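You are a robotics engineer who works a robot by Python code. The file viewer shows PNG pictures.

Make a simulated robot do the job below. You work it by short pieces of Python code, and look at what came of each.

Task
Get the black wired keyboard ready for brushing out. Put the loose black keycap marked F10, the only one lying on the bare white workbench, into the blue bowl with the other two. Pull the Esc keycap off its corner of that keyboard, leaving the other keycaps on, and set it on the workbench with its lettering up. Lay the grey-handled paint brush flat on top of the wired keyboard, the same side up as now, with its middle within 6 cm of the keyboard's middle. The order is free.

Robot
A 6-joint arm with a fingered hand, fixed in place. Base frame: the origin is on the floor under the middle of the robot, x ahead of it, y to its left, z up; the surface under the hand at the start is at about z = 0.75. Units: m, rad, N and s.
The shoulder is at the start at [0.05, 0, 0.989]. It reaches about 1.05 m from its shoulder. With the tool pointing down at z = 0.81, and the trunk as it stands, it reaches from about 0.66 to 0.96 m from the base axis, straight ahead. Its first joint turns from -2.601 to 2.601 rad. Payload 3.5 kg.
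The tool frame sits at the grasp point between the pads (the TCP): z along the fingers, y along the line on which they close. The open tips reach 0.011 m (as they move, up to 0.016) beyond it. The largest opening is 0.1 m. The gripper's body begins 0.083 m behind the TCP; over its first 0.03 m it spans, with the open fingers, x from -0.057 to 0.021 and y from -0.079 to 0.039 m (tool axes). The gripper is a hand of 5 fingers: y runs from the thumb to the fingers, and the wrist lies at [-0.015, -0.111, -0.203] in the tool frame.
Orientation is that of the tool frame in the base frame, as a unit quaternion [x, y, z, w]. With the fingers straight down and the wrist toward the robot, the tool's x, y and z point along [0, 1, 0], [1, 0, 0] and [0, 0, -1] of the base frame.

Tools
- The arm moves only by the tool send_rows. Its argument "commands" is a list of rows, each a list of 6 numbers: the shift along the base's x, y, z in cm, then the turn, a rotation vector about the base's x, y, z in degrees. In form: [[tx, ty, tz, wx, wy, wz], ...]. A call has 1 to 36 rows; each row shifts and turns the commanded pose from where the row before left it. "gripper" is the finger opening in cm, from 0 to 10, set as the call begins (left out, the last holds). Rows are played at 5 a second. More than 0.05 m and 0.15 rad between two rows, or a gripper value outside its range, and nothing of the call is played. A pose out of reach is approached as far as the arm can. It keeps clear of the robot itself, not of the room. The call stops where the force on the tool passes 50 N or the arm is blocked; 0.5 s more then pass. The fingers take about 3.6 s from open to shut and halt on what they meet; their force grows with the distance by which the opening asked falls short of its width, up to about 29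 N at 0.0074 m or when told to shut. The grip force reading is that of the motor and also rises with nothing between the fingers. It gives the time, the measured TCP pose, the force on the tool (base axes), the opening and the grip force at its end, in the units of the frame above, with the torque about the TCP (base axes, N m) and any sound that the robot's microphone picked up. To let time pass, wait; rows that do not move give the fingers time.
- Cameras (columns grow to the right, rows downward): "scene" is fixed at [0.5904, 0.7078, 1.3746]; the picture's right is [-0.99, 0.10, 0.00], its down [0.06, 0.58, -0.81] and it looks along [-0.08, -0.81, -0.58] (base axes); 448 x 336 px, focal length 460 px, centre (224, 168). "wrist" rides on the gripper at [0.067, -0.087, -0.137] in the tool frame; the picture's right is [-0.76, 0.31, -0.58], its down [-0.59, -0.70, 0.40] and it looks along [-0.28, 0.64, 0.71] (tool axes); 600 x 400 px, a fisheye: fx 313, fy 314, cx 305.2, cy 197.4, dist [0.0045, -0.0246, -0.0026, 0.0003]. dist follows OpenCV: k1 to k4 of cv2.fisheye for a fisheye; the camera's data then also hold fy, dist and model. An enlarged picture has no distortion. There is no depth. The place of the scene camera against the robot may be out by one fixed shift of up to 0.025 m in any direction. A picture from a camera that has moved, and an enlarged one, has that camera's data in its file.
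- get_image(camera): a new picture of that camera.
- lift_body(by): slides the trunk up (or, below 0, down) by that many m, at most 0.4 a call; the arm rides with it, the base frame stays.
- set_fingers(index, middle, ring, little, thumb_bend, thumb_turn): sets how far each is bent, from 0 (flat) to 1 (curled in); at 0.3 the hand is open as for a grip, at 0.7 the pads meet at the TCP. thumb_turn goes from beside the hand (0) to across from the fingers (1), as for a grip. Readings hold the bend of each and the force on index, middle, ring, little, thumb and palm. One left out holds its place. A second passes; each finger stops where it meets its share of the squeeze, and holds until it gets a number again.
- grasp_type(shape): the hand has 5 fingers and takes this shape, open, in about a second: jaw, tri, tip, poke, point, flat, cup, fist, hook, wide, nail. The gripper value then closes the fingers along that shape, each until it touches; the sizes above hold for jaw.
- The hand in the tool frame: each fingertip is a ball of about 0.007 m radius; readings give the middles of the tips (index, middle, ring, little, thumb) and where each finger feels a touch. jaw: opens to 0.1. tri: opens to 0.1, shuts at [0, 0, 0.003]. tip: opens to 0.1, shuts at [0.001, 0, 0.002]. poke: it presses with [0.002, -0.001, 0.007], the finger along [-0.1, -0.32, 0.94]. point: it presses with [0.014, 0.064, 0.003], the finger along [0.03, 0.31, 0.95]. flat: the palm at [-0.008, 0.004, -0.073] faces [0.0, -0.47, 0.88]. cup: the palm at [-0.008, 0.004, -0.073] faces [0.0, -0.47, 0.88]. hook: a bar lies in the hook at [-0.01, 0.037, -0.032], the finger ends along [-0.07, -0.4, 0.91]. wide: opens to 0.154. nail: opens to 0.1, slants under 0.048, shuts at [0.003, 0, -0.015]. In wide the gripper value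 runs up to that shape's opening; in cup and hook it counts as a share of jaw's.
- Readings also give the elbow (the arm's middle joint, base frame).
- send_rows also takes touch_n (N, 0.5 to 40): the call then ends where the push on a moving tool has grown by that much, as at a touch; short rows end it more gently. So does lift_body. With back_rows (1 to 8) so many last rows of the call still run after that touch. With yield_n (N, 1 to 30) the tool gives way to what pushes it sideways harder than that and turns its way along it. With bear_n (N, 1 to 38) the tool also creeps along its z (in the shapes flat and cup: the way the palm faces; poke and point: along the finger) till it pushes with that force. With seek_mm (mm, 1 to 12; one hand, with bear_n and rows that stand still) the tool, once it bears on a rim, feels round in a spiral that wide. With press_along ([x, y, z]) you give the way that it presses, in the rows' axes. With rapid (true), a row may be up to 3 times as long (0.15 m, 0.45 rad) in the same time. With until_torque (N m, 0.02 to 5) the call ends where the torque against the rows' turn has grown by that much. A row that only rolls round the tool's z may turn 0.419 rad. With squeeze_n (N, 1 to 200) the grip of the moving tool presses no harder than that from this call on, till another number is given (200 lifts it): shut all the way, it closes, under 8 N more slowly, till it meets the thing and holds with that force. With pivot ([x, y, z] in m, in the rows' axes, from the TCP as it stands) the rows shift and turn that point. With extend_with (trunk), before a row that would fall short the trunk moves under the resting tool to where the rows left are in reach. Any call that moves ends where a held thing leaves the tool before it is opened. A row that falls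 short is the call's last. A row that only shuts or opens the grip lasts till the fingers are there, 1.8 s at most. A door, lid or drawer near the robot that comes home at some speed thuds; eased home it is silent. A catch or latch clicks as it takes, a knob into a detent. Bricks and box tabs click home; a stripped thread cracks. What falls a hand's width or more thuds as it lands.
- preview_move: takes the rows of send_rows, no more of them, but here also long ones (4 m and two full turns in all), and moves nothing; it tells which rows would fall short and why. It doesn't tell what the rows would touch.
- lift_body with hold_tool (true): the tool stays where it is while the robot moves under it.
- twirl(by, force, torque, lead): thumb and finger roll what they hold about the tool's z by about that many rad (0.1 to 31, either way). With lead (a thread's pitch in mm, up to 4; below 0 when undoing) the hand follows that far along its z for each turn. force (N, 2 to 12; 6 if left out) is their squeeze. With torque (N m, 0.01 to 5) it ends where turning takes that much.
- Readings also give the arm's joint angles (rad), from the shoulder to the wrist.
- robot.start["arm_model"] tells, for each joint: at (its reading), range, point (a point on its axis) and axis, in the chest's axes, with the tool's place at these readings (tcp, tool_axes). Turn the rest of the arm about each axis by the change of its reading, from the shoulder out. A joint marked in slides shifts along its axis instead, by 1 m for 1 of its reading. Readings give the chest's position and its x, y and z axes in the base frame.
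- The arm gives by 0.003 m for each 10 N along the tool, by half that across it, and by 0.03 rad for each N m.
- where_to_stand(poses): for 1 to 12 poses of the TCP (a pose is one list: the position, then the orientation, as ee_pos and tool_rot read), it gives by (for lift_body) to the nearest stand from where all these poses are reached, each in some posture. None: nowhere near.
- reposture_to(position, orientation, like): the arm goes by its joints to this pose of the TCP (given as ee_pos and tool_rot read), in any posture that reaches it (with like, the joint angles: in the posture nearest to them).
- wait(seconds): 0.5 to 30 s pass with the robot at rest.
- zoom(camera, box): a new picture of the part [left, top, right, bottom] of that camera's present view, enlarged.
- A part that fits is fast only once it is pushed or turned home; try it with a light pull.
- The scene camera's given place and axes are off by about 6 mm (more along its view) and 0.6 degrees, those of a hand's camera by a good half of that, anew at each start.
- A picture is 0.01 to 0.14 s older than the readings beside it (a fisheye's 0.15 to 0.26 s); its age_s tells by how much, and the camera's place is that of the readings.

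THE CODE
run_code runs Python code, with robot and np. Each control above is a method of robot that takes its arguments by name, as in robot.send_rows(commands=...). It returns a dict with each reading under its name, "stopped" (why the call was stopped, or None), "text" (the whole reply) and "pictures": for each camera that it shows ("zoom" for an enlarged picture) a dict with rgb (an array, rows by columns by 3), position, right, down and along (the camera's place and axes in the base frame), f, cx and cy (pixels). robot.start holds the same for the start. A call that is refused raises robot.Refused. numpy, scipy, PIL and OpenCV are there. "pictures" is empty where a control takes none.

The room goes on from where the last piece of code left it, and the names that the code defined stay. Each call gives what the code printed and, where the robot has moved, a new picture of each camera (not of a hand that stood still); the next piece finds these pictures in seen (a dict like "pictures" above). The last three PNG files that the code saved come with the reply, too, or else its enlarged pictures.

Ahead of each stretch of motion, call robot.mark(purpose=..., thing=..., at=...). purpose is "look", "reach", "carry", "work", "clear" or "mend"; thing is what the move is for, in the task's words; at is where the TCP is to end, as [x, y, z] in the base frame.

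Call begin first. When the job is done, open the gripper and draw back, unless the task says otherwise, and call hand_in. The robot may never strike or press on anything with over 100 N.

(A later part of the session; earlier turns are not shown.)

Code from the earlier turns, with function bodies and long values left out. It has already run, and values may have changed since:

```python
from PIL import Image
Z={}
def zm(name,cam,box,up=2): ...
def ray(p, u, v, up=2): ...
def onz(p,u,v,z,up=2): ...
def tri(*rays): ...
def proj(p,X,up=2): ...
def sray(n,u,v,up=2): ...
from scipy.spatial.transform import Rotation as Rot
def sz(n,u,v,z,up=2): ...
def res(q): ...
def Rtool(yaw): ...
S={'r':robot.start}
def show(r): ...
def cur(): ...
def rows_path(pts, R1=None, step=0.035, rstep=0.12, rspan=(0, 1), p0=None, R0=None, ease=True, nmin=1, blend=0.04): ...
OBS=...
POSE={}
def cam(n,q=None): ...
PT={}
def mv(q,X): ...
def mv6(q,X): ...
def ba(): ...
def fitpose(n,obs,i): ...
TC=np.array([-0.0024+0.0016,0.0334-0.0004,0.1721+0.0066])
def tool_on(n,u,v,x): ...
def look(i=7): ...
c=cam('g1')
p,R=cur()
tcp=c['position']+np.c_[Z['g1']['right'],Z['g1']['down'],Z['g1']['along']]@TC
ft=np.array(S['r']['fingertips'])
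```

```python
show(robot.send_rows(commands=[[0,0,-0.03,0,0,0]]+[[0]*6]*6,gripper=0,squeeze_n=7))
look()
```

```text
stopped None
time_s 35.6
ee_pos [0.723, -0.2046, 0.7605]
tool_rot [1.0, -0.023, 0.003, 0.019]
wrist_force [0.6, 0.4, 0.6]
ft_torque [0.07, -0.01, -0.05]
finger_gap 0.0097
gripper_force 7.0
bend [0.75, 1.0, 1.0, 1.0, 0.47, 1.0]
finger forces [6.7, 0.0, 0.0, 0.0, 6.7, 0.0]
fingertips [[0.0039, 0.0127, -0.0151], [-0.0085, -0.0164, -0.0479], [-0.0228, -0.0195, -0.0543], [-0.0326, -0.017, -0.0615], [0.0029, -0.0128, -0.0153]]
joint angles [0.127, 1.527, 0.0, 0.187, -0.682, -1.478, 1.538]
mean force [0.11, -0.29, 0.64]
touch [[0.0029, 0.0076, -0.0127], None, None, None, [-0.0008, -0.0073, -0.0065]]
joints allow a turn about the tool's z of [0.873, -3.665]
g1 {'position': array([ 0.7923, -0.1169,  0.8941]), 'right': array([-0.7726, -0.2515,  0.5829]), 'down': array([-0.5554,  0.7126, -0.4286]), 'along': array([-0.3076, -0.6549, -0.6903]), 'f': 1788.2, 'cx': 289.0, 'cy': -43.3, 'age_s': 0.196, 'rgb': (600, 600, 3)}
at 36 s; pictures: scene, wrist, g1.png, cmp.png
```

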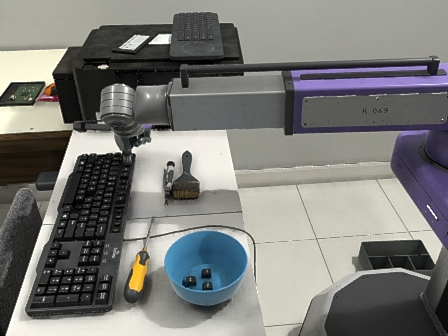

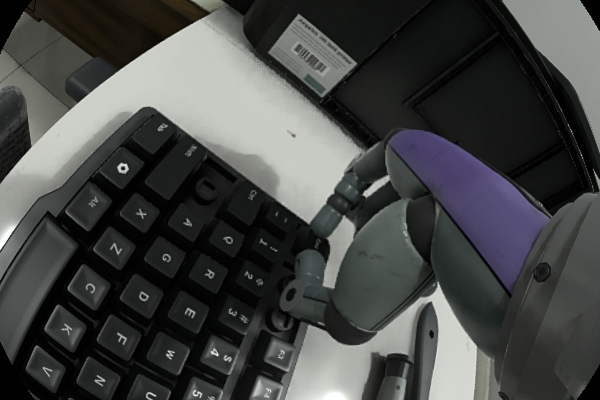

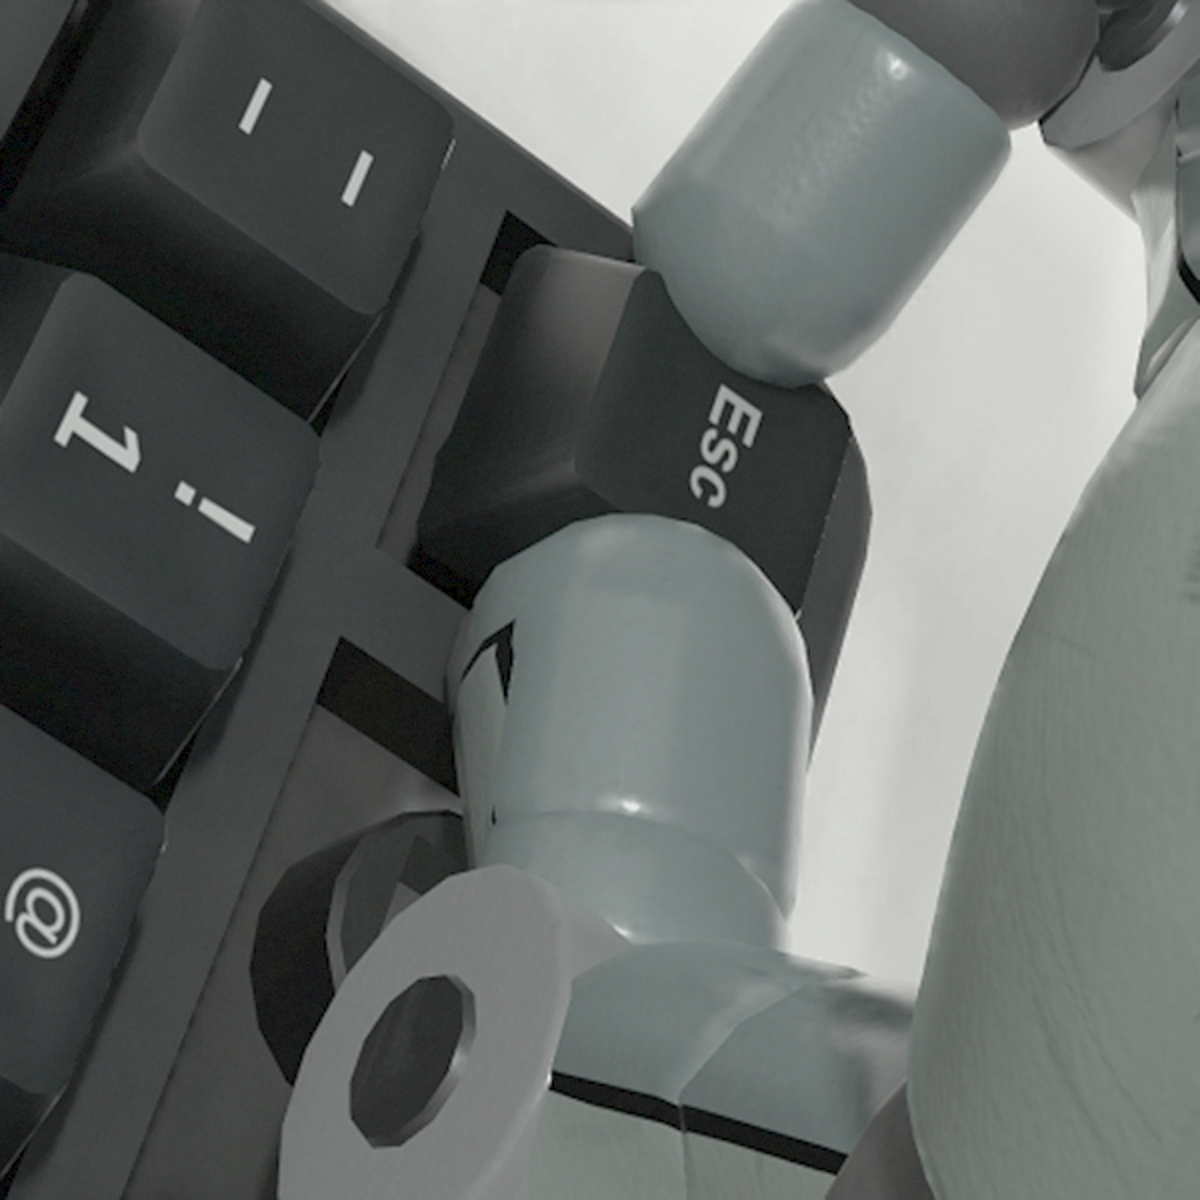

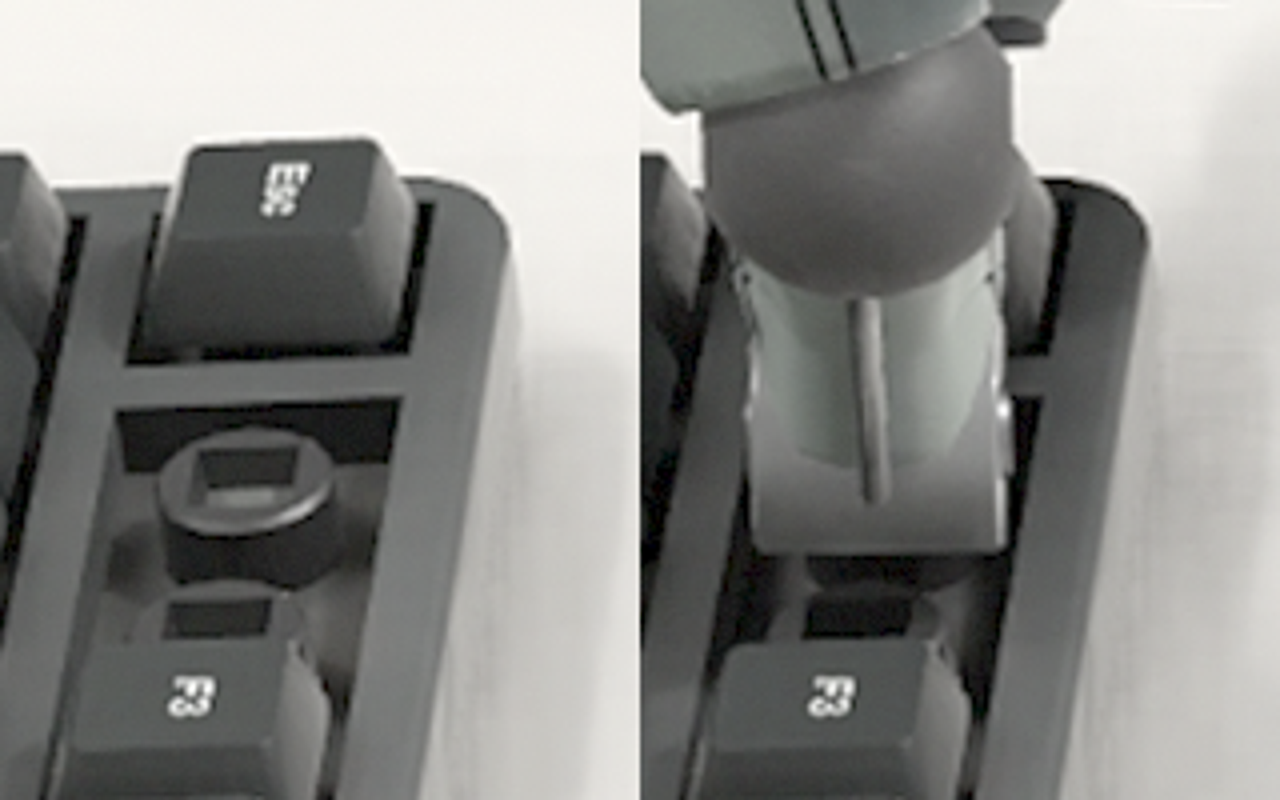

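```python
robot.mark(purpose='work',thing='Esc keycap',at=[0.723,-0.2046,0.7685])
show(robot.send_rows(commands=[[0,0,0.1,0,0,0]]*2+[[0,0,0.15,0,0,0]]*4))
look()
```

```text
stopped None
time_s 37.3
ee_pos [0.7225, -0.2062, 0.7682]
tool_rot [1.0, -0.022, 0.003, 0.019]
wrist_force [-0.3, -0.6, 0.7]
ft_torque [0.0, -0.04, 0.04]
finger_gap 0.0081
gripper_force 6.7
bend [0.75, 1.0, 1.0, 1.0, 0.47, 1.0]
finger forces [7.5, 0.0, 0.1, 0.1, 7.4, 0.0]
fingertips [[0.0039, 0.0127, -0.0151], [-0.0077, -0.0148, -0.0487], [-0.0229, -0.0195, -0.0555], [-0.0321, -0.017, -0.0633], [0.0029, -0.0128, -0.0153]]
joint angles [0.129, 1.538, 0.0, 0.187, -0.684, -1.485, 1.529]
touch [[0.0016, 0.008, -0.0104], None, None, None, [-0.0009, -0.0073, -0.0077]]
joints allow a turn about the tool's z of [0.873, -3.665]
heard pop
g1 {'position': array([ 0.7928, -0.1164,  0.9013]), 'right': array([-0.7732, -0.2509,  0.5823]), 'down': array([-0.5549,  0.7122, -0.4299]), 'along': array([-0.3068, -0.6556, -0.69  ]), 'f': 1788.2, 'cx': 289.0, 'cy': -43.3, 'age_s': 0.205, 'rgb': (600, 600, 3)}
at 37 s; pictures: scene, wrist, g1.png, cmp.png
```

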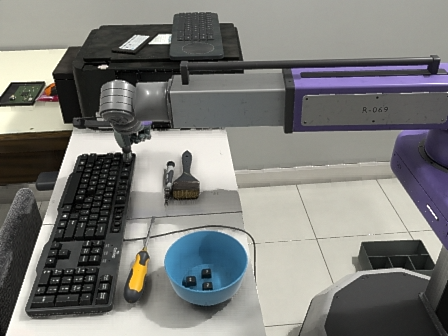

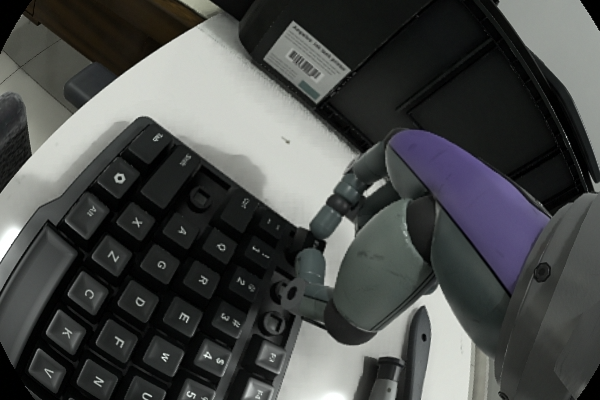

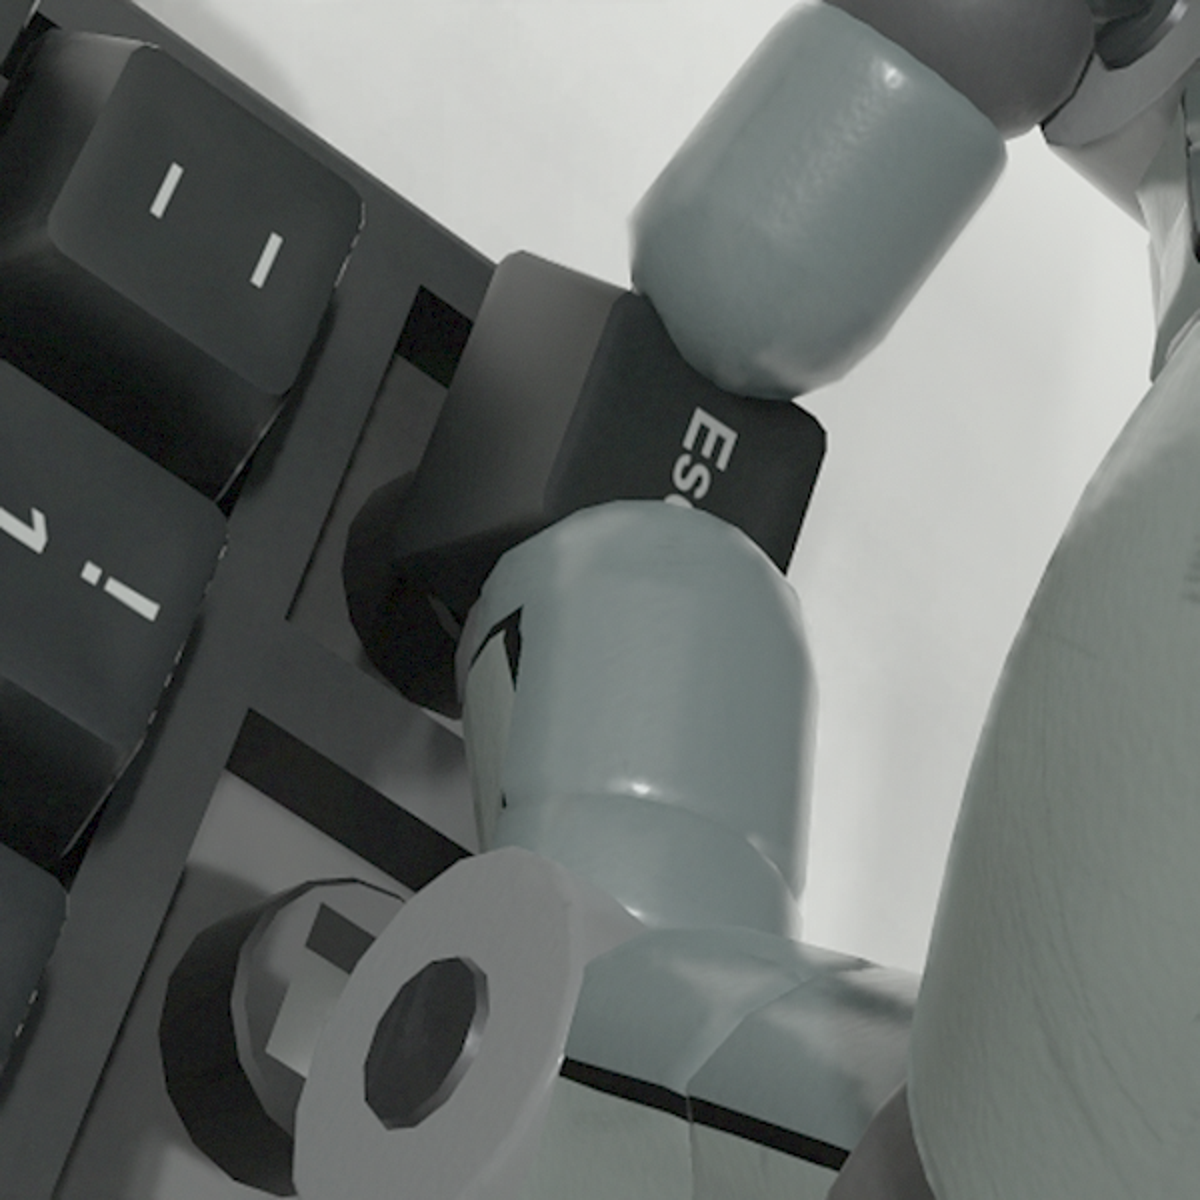

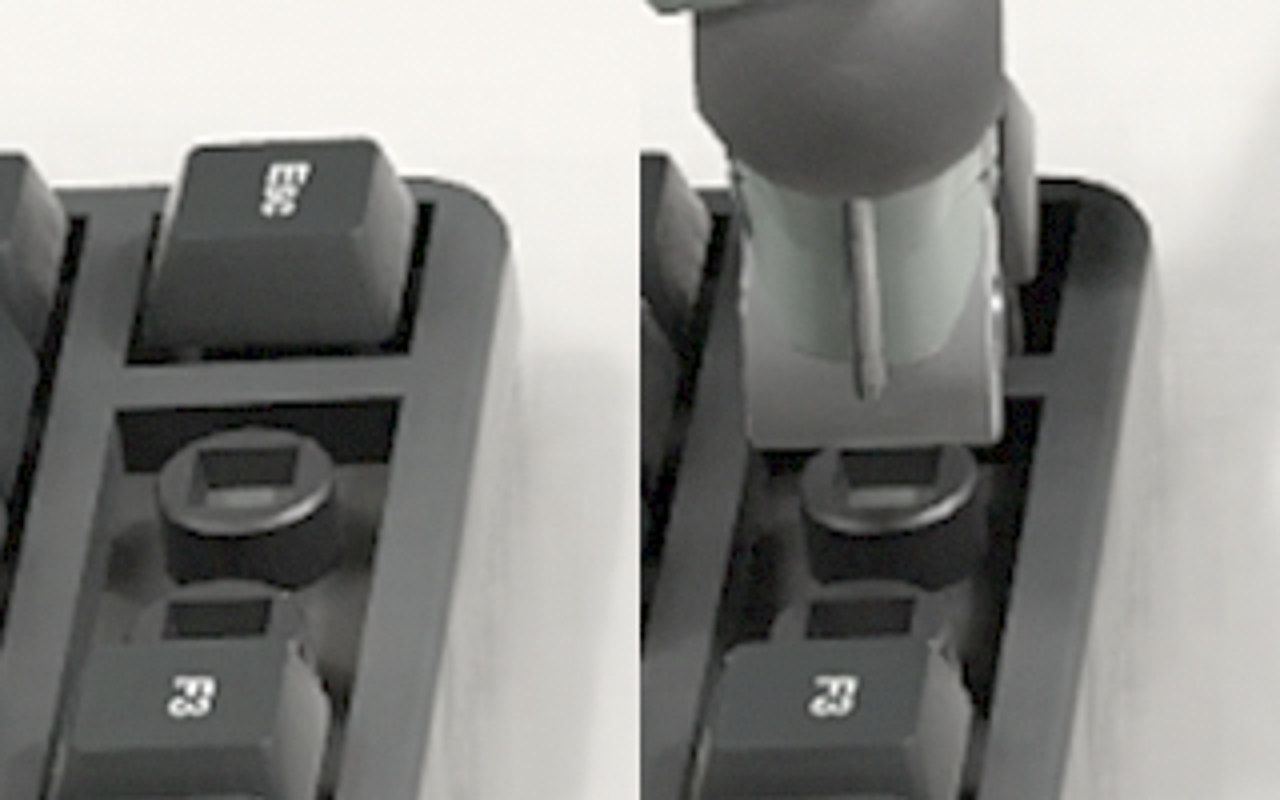

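```python
robot.mark(purpose='carry',thing='Esc keycap',at=[0.673,-0.222,0.748])
p,R=cur()
R1=Rot.from_rotvec([np.radians(4.5),0,0])*R
rows=rows_path([[p[0],p[1],0.787],[0.673,-0.222,0.785],[0.673,-0.222,0.752]],R1,step=0.014,blend=0.02,rspan=(0.15,0.8))
show(robot.send_rows(commands=rows))
if S['r']['stopped'] is None:
    show(robot.send_rows(commands=[[0,0,-0.15,0,0,0],[0,0,-0.12,0,0,0],[0,0,-0.08,0,0,0],[0,0,-0.05,0,0,0]],touch_n=2.0))
def gam(n,g=0.6):
    A=(255*(Z[n]['rgb']/255.)**g).astype(np.uint8);im=Image.fromarray(A);im.resize((im.width*2,im.height*2),Image.BICUBIC).save(n+'.png')
zm('i1','wrist',[262,205,352,305]);gam('i1')
zm('i2','scene',[130,135,190,180])
```

```text
stopped None
time_s 39.6
ee_pos [0.674, -0.2212, 0.7497]
tool_rot [1.0, -0.021, -0.001, -0.021]
wrist_force [0.5, -0.5, -0.6]
ft_torque [0.0, -0.01, -0.01]
finger_gap 0.0081
gripper_force 7.2
bend [0.75, 1.0, 1.0, 1.0, 0.47, 1.0]
finger forces [7.3, 0.1, 0.0, 0.0, 7.3, 0.0]
fingertips [[0.0039, 0.0127, -0.0151], [-0.0077, -0.0148, -0.0487], [-0.0229, -0.0195, -0.0555], [-0.0321, -0.017, -0.0633], [0.0029, -0.0128, -0.0153]]
joint angles [0.19, 1.522, 0.0, 0.145, -0.6, -1.447, 1.477]
touch [[0.0014, 0.0082, -0.0102], None, None, None, [-0.001, -0.007, -0.0079]]
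joints allow a turn about the tool's z of [1.047, -3.491]
stopped None
time_s 40.7
ee_pos [0.674, -0.2197, 0.7479]
tool_rot [1.0, -0.022, 0.002, -0.021]
wrist_force [0.5, 0.4, 1.1]
ft_torque [-0.02, 0.01, -0.02]
finger_gap 0.0077
gripper_force 6.4
bend [0.75, 1.0, 1.0, 1.0, 0.47, 1.0]
finger forces [7.4, 0.0, 0.0, 0.0, 7.6, 0.1]
fingertips [[0.0039, 0.0127, -0.0151], [-0.0077, -0.0148, -0.0487], [-0.0229, -0.0195, -0.0555], [-0.0321, -0.017, -0.0633], [0.0029, -0.0128, -0.0153]]
joint angles [0.19, 1.518, 0.0, 0.145, -0.6, -1.442, 1.48]
touch [[0.0006, 0.0077, -0.01], None, None, None, [0.0007, -0.0068, -0.0082]]
joints allow a turn about the tool's z of [1.047, -3.491]
i1 {'position': array([ 0.7443, -0.143 ,  0.8888]), 'right': array([-0.773 , -0.2965,  0.5608]), 'down': array([-0.5549,  0.7444, -0.3713]), 'along': array([-0.3074, -0.5983, -0.74  ]), 'f': 1788.2, 'cx': 289.0, 'cy': -43.3, 'age_s': 0.215, 'rgb': (600, 600, 3)}
i2 {'position': array([0.5904, 0.7078, 1.3746]), 'right': array([-0.9949,  0.1007,  0.    ]), 'down': array([ 0.0584,  0.5773, -0.8144]), 'along': array([-0.082 , -0.8103, -0.5803]), 'f': 3437.1, 'cx': 701.9, 'cy': 246.4, 'age_s': 0.122, 'rgb': (336, 448, 3)}
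at 41 s; pictures: scene, wrist, i1.png, i2.png
```

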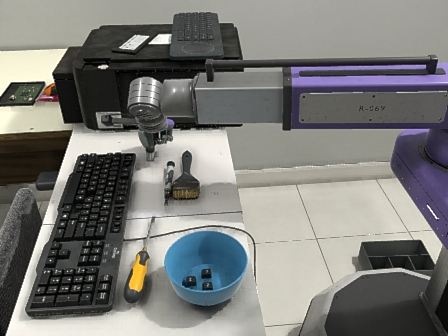

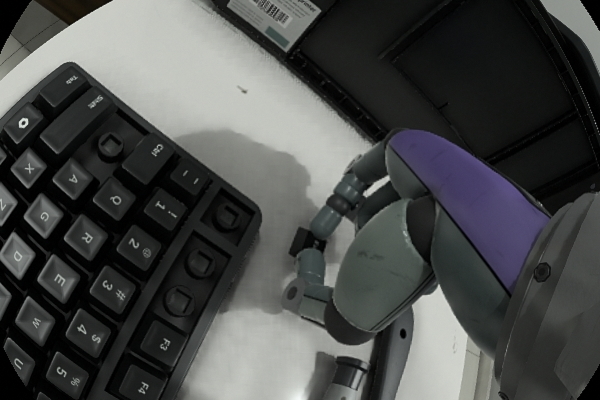

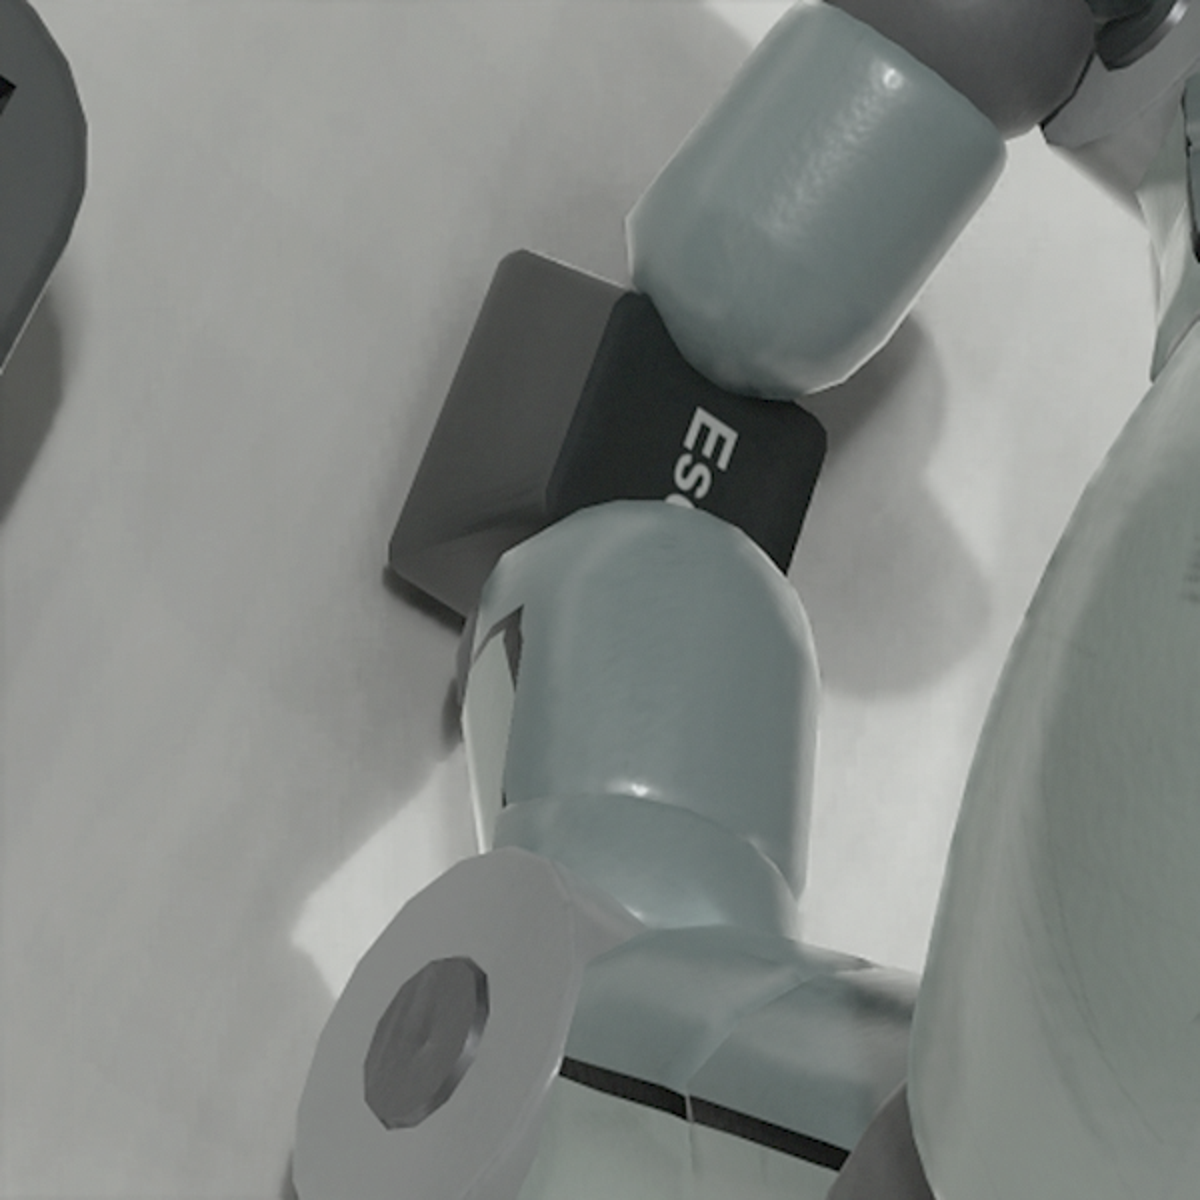

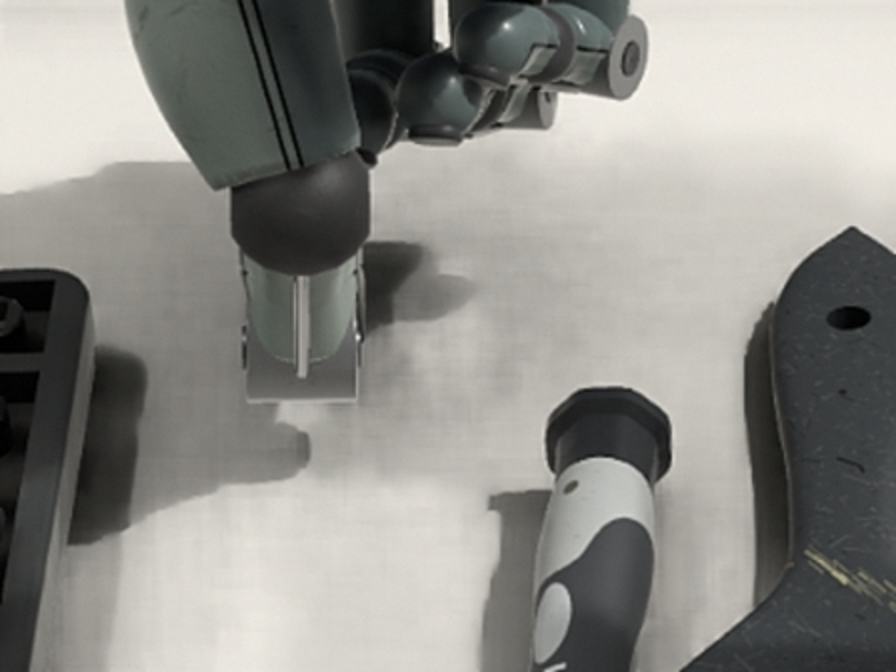

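```python
robot.mark(purpose='clear',thing='Esc keycap',at=[0.673,-0.222,0.748])
show(robot.send_rows(commands=[[0]*6],gripper=3.0))
zm('i1','wrist',[262,205,352,305]);gam('i1')
zm('i2','scene',[140,140,220,200])
zm('i3','wrist',[300,280,440,400]);POSE['i3']=8;gam('i3')
```

```text
stopped None
time_s 42.5
ee_pos [0.6739, -0.2199, 0.7475]
tool_rot [1.0, -0.022, 0.002, -0.021]
wrist_force [-0.8, 0.4, 0.3]
ft_torque [0.05, -0.03, -0.01]
finger_gap 0.031
gripper_force 0.0
bend [0.7, 0.92, 0.94, 0.97, 0.47, 1.0]
finger forces [0.1, 0.0, 0.0, 0.1, 0.1, 0.0]
fingertips [[0.0025, 0.0227, -0.0131], [-0.0091, -0.0118, -0.0331], [-0.0235, -0.0173, -0.0418], [-0.0331, -0.0161, -0.0508], [0.0025, -0.0238, -0.0148]]
joint angles [0.19, 1.518, 0.0, 0.145, -0.6, -1.442, 1.48]
mean force [-0.07, -0.05, 0.49]
joints allow a turn about the tool's z of [1.047, -3.491]
i1 {'position': array([ 0.7443, -0.1432,  0.8884]), 'right': array([-0.773 , -0.2965,  0.5609]), 'down': array([-0.5549,  0.7445, -0.3711]), 'along': array([-0.3076, -0.5981, -0.74  ]), 'f': 1788.2, 'cx': 289.0, 'cy': -43.3, 'age_s': 0.204, 'rgb': (600, 600, 3)}
i2 {'position': array([0.5904, 0.7078, 1.3746]), 'right': array([-0.9949,  0.1007,  0.    ]), 'down': array([ 0.0584,  0.5773, -0.8144]), 'along': array([-0.082 , -0.8103, -0.5803]), 'f': 2577.8, 'cx': 470.4, 'cy': 156.8, 'age_s': 0.111, 'rgb': (336, 448, 3)}
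i3 {'position': array([ 0.7443, -0.1432,  0.8884]), 'right': array([-0.773 , -0.2965,  0.5609]), 'down': array([-0.5549,  0.7445, -0.3711]), 'along': array([-0.3076, -0.5981, -0.74  ]), 'f': 1052.5, 'cx': 20.5, 'cy': -276.0, 'age_s': 0.204, 'rgb': (600, 600, 3)}
at 42 s; pictures: scene, wrist, i1.png, i2.png, i3.png
```

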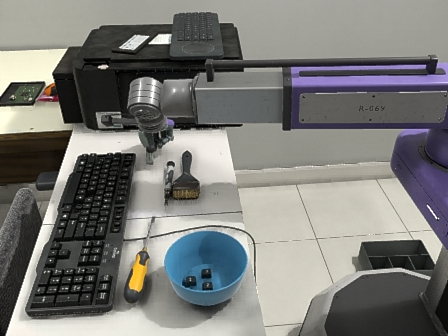

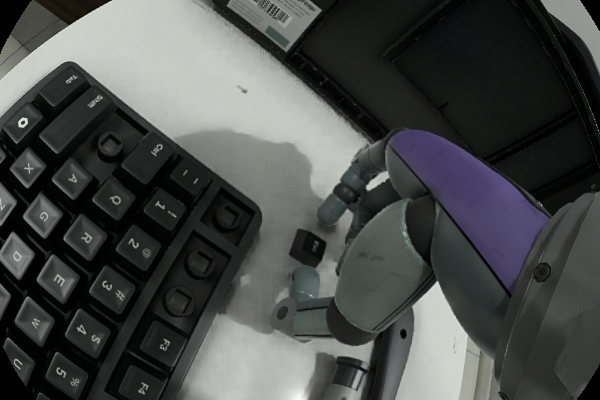

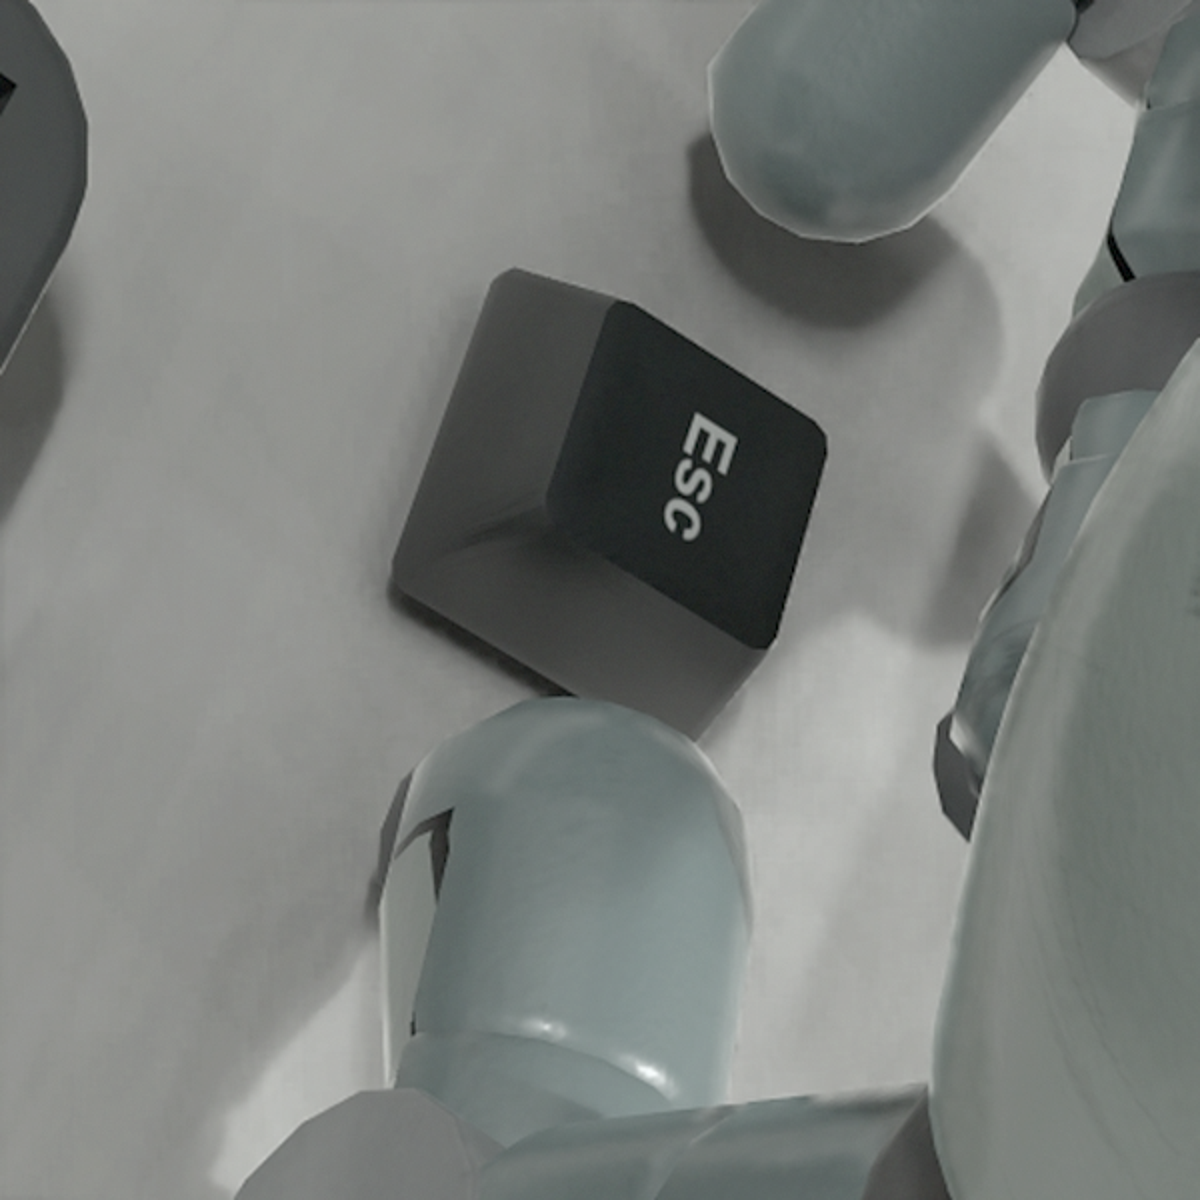

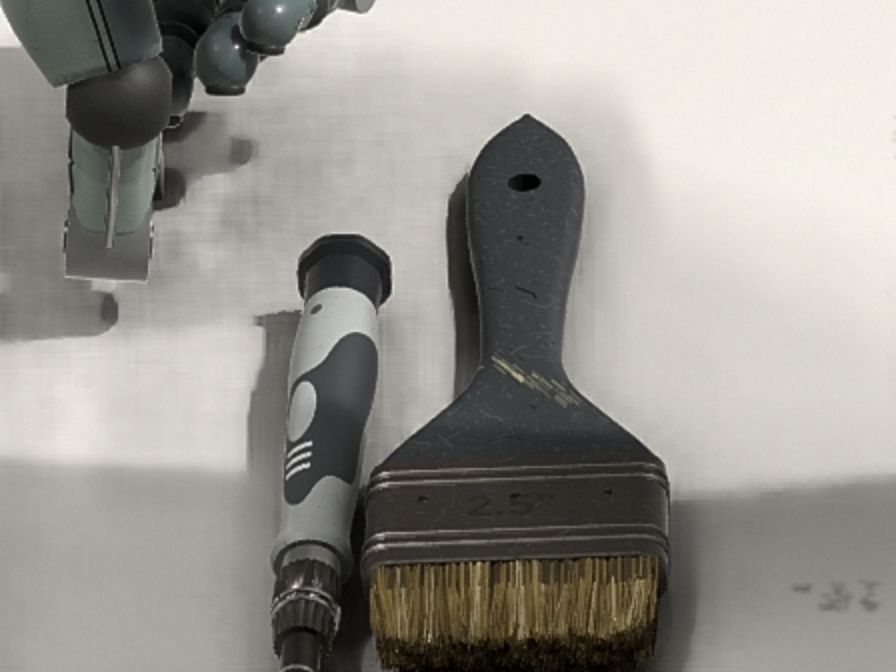

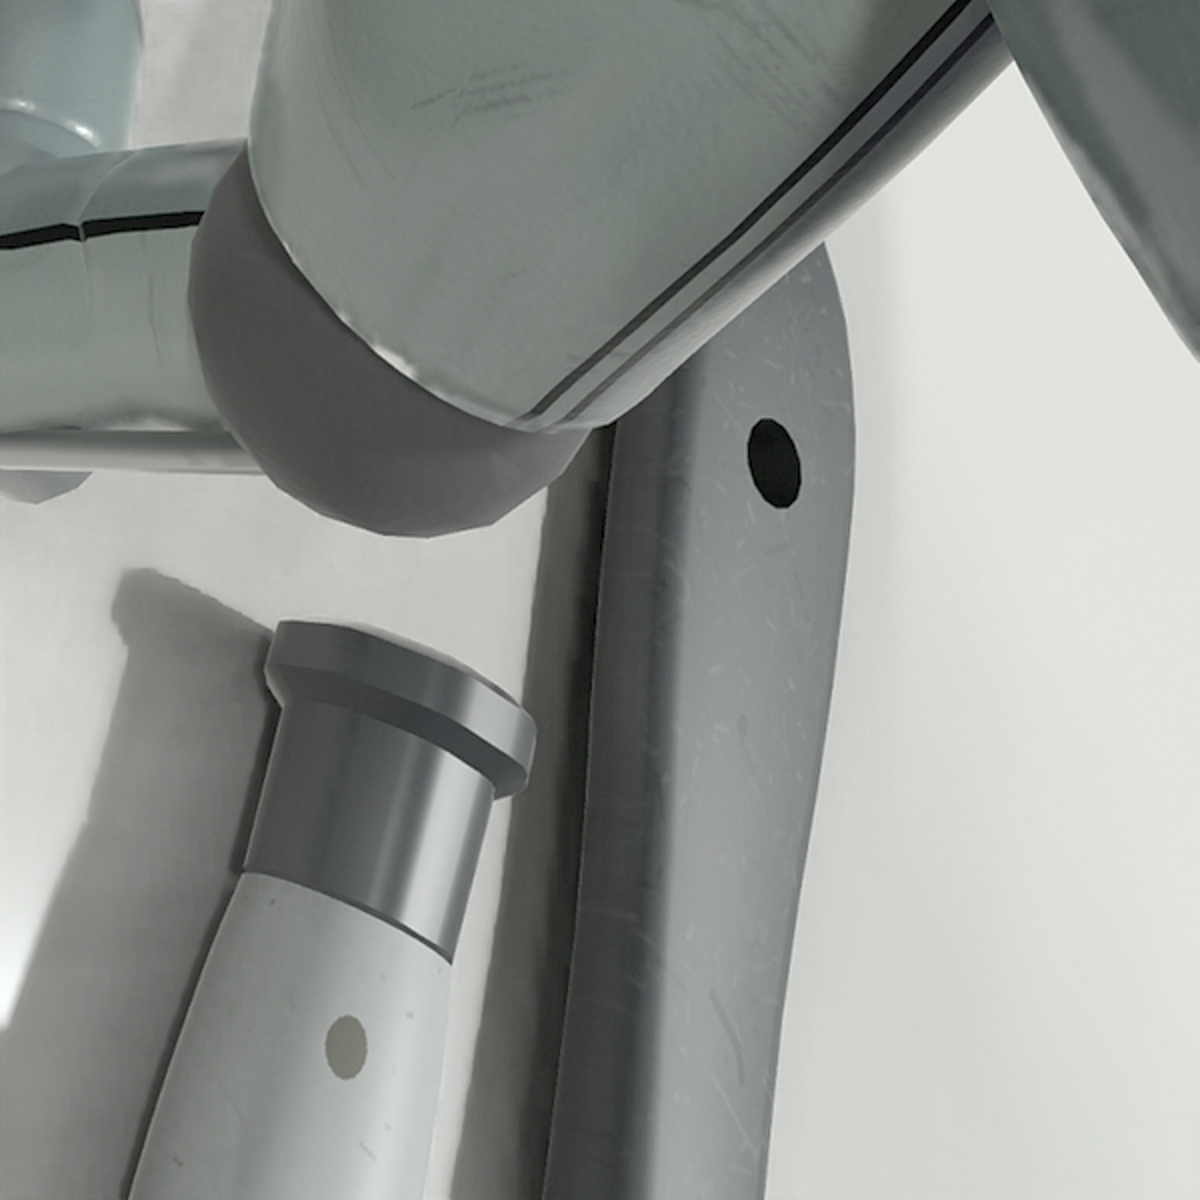

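```python
OBS['hole']+=[('i3',775,463),('h3',950,1045)]
OBS['dot']+=[('i3',346,1047)]
OBS['F3']+=[('h3',147,1129)];OBS['mark']+=[('h3',294,78)];OBS['Esc']+=[('h1',472,620)]
ba()
for k in ['hole','dot','nail1','nail2','mark','Esc','M','S','O','9','8','N','X']: print(k,PT[k])
c=cam('s7')
for v,(l,r) in {130:(412,528),180:(413,525),230:(423,514),270:(426,508),300:(426,507),320:(420,511)}.items(): print('handle',onz(c,l,v,0.757),onz(c,r,v,0.757))
for v,(l,r) in {212:(241,336),245:(247,324),280:(240,323),310:(234,322),350:(230,318)}.items(): print('driver',onz(c,l,v,0.7585),onz(c,r,v,0.7585))
c=cam('i3')
def onx(c,u,v,x):
    o,d=ray(c,u,v);return o+d*(x-o[0])/d[0]
print('side',onx(c,598,640,0.6005),onx(c,676,640,0.6005),onx(c,552,1150,0.599),onx(c,650,1150,0.599))
robot.mark(purpose='clear',thing='Esc keycap',at=[0.674,-0.22,0.818])
show(robot.lift_body(by=0.07))
```

```text
cal [-0.0017  0.0004 -0.0065  0.0022  0.002   0.004   0.006  -0.0003 -0.0096
  0.0031  0.0021  0.0065] rms 0.5758824881160777 max 4.7174903408204045
hole [ 0.5901 -0.2026  0.7583]
dot [ 0.6339 -0.1493  0.7659]
nail1 [ 0.6144 -0.0873  0.7637]
nail2 [ 0.5965 -0.0862  0.7637]
mark [ 0.7555 -0.2984  0.7491]
Esc [ 0.7241 -0.206   0.7743]
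M [ 0.8128 -0.0717  0.7734]
S [ 0.7931 -0.0804  0.7737]
O [ 0.7734 -0.084   0.7743]
9 [ 0.7596 -0.036   0.7738]
8 [ 0.7586 -0.0546  0.7748]
N [ 0.7921 -0.0991  0.7745]
X [ 0.8082 -0.1664  0.7742]
handle [ 0.6022 -0.2046  0.757 ] [ 0.5778 -0.2018  0.757 ]
handle [ 0.6026 -0.1858  0.757 ] [ 0.5793 -0.1831  0.757 ]
handle [ 0.6011 -0.1673  0.757 ] [ 0.5825 -0.1652  0.757 ]
handle [ 0.601 -0.153  0.757] [ 0.5844 -0.1511  0.757 ]
handle [ 0.6013 -0.1425  0.757 ] [ 0.5851 -0.1407  0.757 ]
handle [ 0.6028 -0.1358  0.757 ] [ 0.5846 -0.1337  0.757 ]
driver [ 0.6382 -0.1758  0.7585] [ 0.6187 -0.1736  0.7585]
driver [ 0.6371 -0.1638  0.7585] [ 0.6214 -0.162   0.7585]
driver [ 0.6386 -0.1516  0.7585] [ 0.6218 -0.1497  0.7585]
driver [ 0.6398 -0.1413  0.7585] [ 0.6222 -0.1393  0.7585]
driver [ 0.6406 -0.1277  0.7585] [ 0.6232 -0.1258  0.7585]
side [ 0.6005 -0.1843  0.7504] [ 0.6005 -0.1846  0.7587] [ 0.599  -0.1498  0.7506] [ 0.599  -0.1515  0.7598]
stopped None
time_s 44.0
ee_pos [0.6745, -0.2205, 0.8184]
tool_rot [1.0, -0.022, 0.002, -0.021]
wrist_force [0.2, 0.7, 0.1]
ft_torque [0.01, -0.02, 0.0]
finger_gap 0.0305
gripper_force 0.1
bend [0.7, 0.91, 0.94, 0.96, 0.47, 1.0]
finger forces [0.0, 0.1, 0.0, 0.1, 0.0, 0.0]
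fingertips [[0.0019, 0.0219, -0.014], [-0.0091, -0.0121, -0.0309], [-0.0228, -0.0172, -0.0407], [-0.0329, -0.0149, -0.0498], [0.0025, -0.0238, -0.0148]]
joint angles [0.19, 1.517, 0.0, 0.145, -0.6, -1.44, 1.482]
at 44 s; pictures: scene, wrist
```

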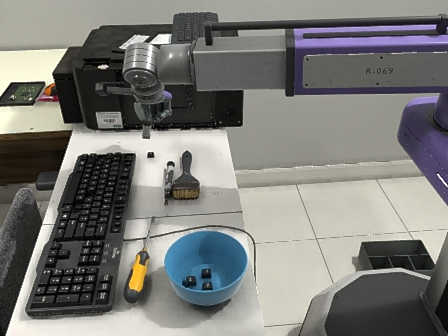

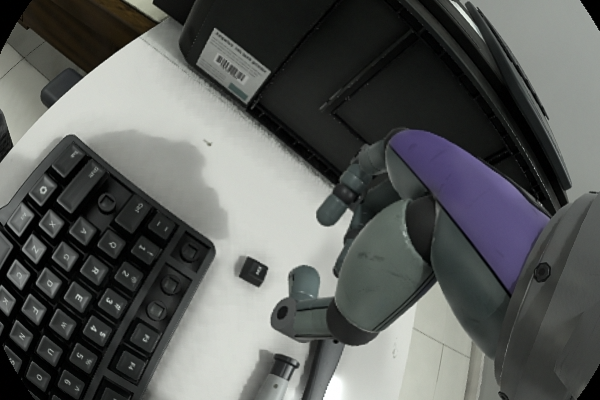

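```python
Rb=Rot.from_rotvec([0,np.radians(-5),0])*Rtool(-3)
print(robot.where_to_stand(poses=[[0.575,-0.152,0.76]+list(Rb.as_quat()),[0.575,-0.152,0.80]+list(Rb.as_quat()),[0.773,-0.04,0.79]+list(Rb.as_quat())])['text'])
print(Rb.apply([0,0,1]),Rb.apply([0,1,0]),np.array([0.575,-0.152,0.76])+Rb.apply([-0.015,-0.111,-0.203]))
robot.mark(purpose='reach',thing='grey-handled paint brush',at=[0.575,-0.152,0.76])
show(robot.set_fingers(index=0.49,middle=0.49,ring=0.94,little=0.96,thumb_bend=0.69,thumb_turn=1.0))
print(S['r']['text'])
```

```text
by: -0.4
[ 0.0872  0.     -0.9962] [ 0.9948 -0.0523  0.087 ] [ 0.4461 -0.1612  0.9525]
stopped None
time_s 45.2
ee_pos [0.6744, -0.2205, 0.8188]
tool_rot [1.0, -0.022, 0.002, -0.021]
wrist_force [0.8, 0.7, -0.7]
ft_torque [0.01, -0.02, -0.02]
finger_gap 0.0063
gripper_force 0.0
bend [0.72, 0.85, 0.94, 0.97, 0.62, 1.0]
finger forces [0.0, 0.0, 0.0, 0.0, 0.0, 0.0]
fingertips [[0.0054, 0.0165, -0.0108], [-0.0096, -0.0061, -0.0216], [-0.0236, -0.0221, -0.0398], [-0.0305, -0.0186, -0.0499], [0.0095, -0.0031, -0.0128]]
joint angles [0.19, 1.518, 0.0, 0.145, -0.6, -1.44, 1.48]
mean force [-0.04, 0.22, 0.29]
time_s: 45.2
ee_pos: [0.6744, -0.2205, 0.8188]
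tool_rot: [1.0, -0.022, 0.002, -0.021]
wrist_force: [0.8, 0.7, -0.7]
mean force: [-0.04, 0.22, 0.29]
ft_torque: [0.01, -0.02, -0.02]
finger_gap: 0.0063
gripper_force: 0.0
shape: fingers
bend: [0.72, 0.85, 0.94, 0.97, 0.62, 1.0]
finger forces: [0.0, 0.0, 0.0, 0.0, 0.0, 0.0]
fingertips: [[0.0054, 0.0165, -0.0108], [-0.0096, -0.0061, -0.0216], [-0.0236, -0.0221, -0.0398], [-0.0305, -0.0186, -0.0499], [0.0095, -0.0031, -0.0128]]
joint angles: [0.19, 1.518, 0.0, 0.145, -0.6, -1.44, 1.48]
elbow: [0.5624, -0.0985, 1.0347]
trunk travel left (down, up): [-0.554, 0.156]
chest position: [0.0007, 0.0007, 1.06]
chest axes: [[1.0, 0.0, -0.0008], [0.0, 1.0, -0.0003], [0.0008, 0.0003, 1.0]]
at 45 s; pictures: scene, wrist
```

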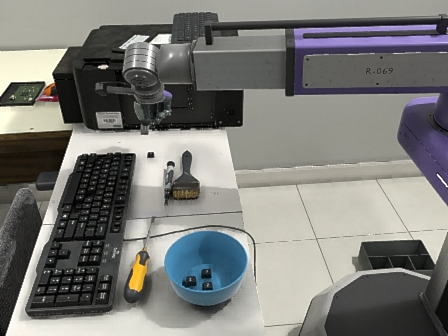

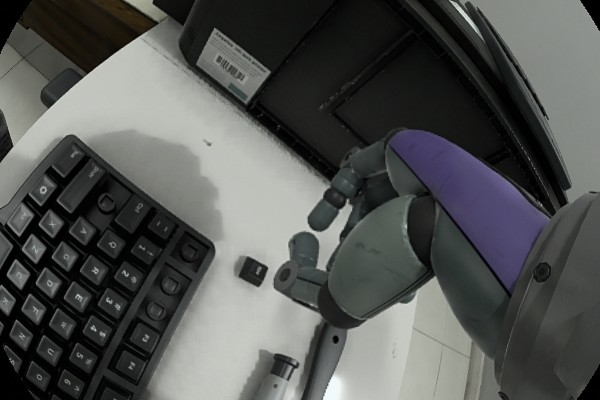

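```python
show(robot.lift_body(by=0.15,hold_tool=True))
print(S['r']['trunk travel left (down, up)'])
```

```text
stopped None
time_s 48.2
ee_pos [0.6742, -0.2208, 0.8179]
tool_rot [1.0, -0.022, 0.002, -0.021]
wrist_force [-0.1, 1.5, 0.4]
ft_torque [0.01, -0.02, 0.0]
finger_gap 0.0071
gripper_force 0.0
bend [0.73, 0.59, 0.94, 0.97, 0.69, 1.0]
finger forces [0.0, 0.0, 0.0, 0.0, 0.0, 0.0]
fingertips [[0.0059, 0.01, -0.0063], [-0.0105, 0.0239, -0.0016], [-0.023, -0.0226, -0.0387], [-0.0314, -0.0197, -0.0486], [0.0004, -0.0094, 0.0031]]
joint angles [0.192, 1.286, 0.0, 0.169, -0.632, -1.251, 1.618]
[-0.704, 0.006]
at 48 s; pictures: scene, wrist
```

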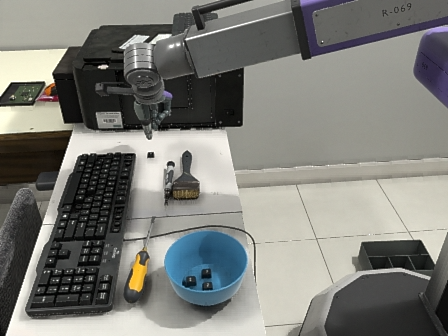

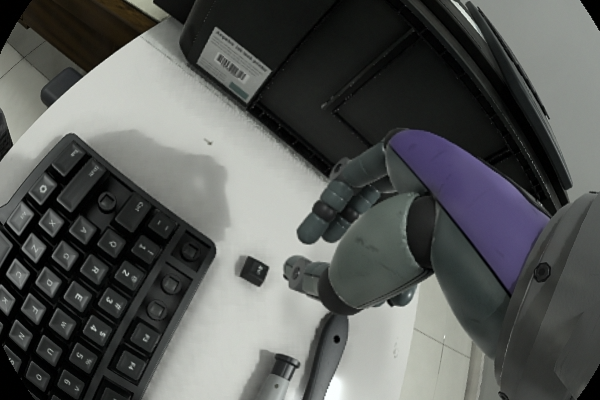

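```python
Rb=Rot.from_rotvec([0,np.radians(-2),0])*Rtool(-3)
rows=rows_path([[0.578,-0.152,0.815],[0.578,-0.152,0.795]],Rb,step=0.03,rstep=0.14,blend=0.03,rspan=(0,0.95))
pv=robot.preview_move(commands=rows)['text'];print(len(rows),pv)
if pv.startswith('every'):
    show(robot.send_rows(commands=rows,squeeze_n=18))
```

```text
16 would fall short: row 13 (row 13: joint 3 at its end (1 is at the shoulder); short by 0.005 m and 0.052 rad; another posture of the arm reaches the last pose; with extend_with the robot looks for a place from which the rows are in reach)
fingertips at the last pose, as now bent (base frame): [[0.588, -0.146, 0.801], [0.601, -0.164, 0.798], [0.553, -0.174, 0.833], [0.554, -0.183, 0.842], [0.569, -0.151, 0.792]]
at 48 s; pictures: scene, wrist
```

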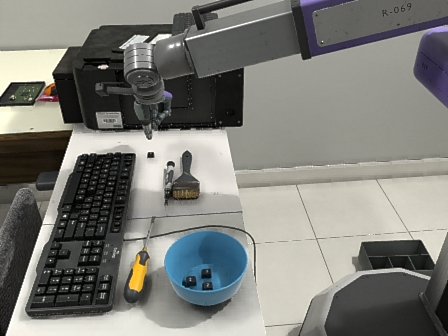

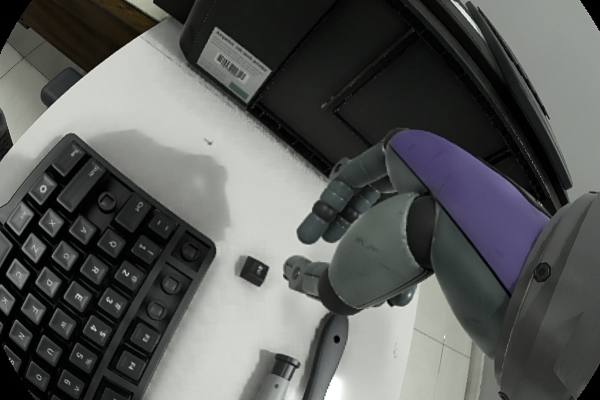

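```python
def slide(p,R):
    w=np.array(p)+R.apply([-0.015,-0.111,-0.203]);return np.linalg.norm(w-[0.05,0,S['r']['chest position'][2]])-0.48
print(slide(*cur()),S['r']['chest position'])
for tilt in [-2,0]:
  for zt in [0.795,0.785,0.775,0.761]:
    Rb=Rot.from_rotvec([0,np.radians(tilt),0])*Rtool(-3)
    rows=rows_path([[0.579,-0.152,zt]],Rb,step=0.03,rstep=0.14)
    print(tilt,zt,round(slide([0.579,-0.152,zt],Rb),4),len(rows),robot.preview_move(commands=rows)['text'].split('\n')[0][:170])
```

```text
0.17014569335759078 [0.0012, 0.001, 1.2068]
-2 0.795 0.0095 15 every row is in reach
-2 0.785 0.014 15 every row is in reach
-2 0.775 0.0186 15 every row is in reach
-2 0.761 0.0253 15 every row is in reach
0 0.795 0.0137 15 every row is in reach
0 0.785 0.018 15 every row is in reach
0 0.775 0.0225 15 every row is in reach
0 0.761 0.029 15 every row is in reach
at 48 s; pictures: scene, wrist
```

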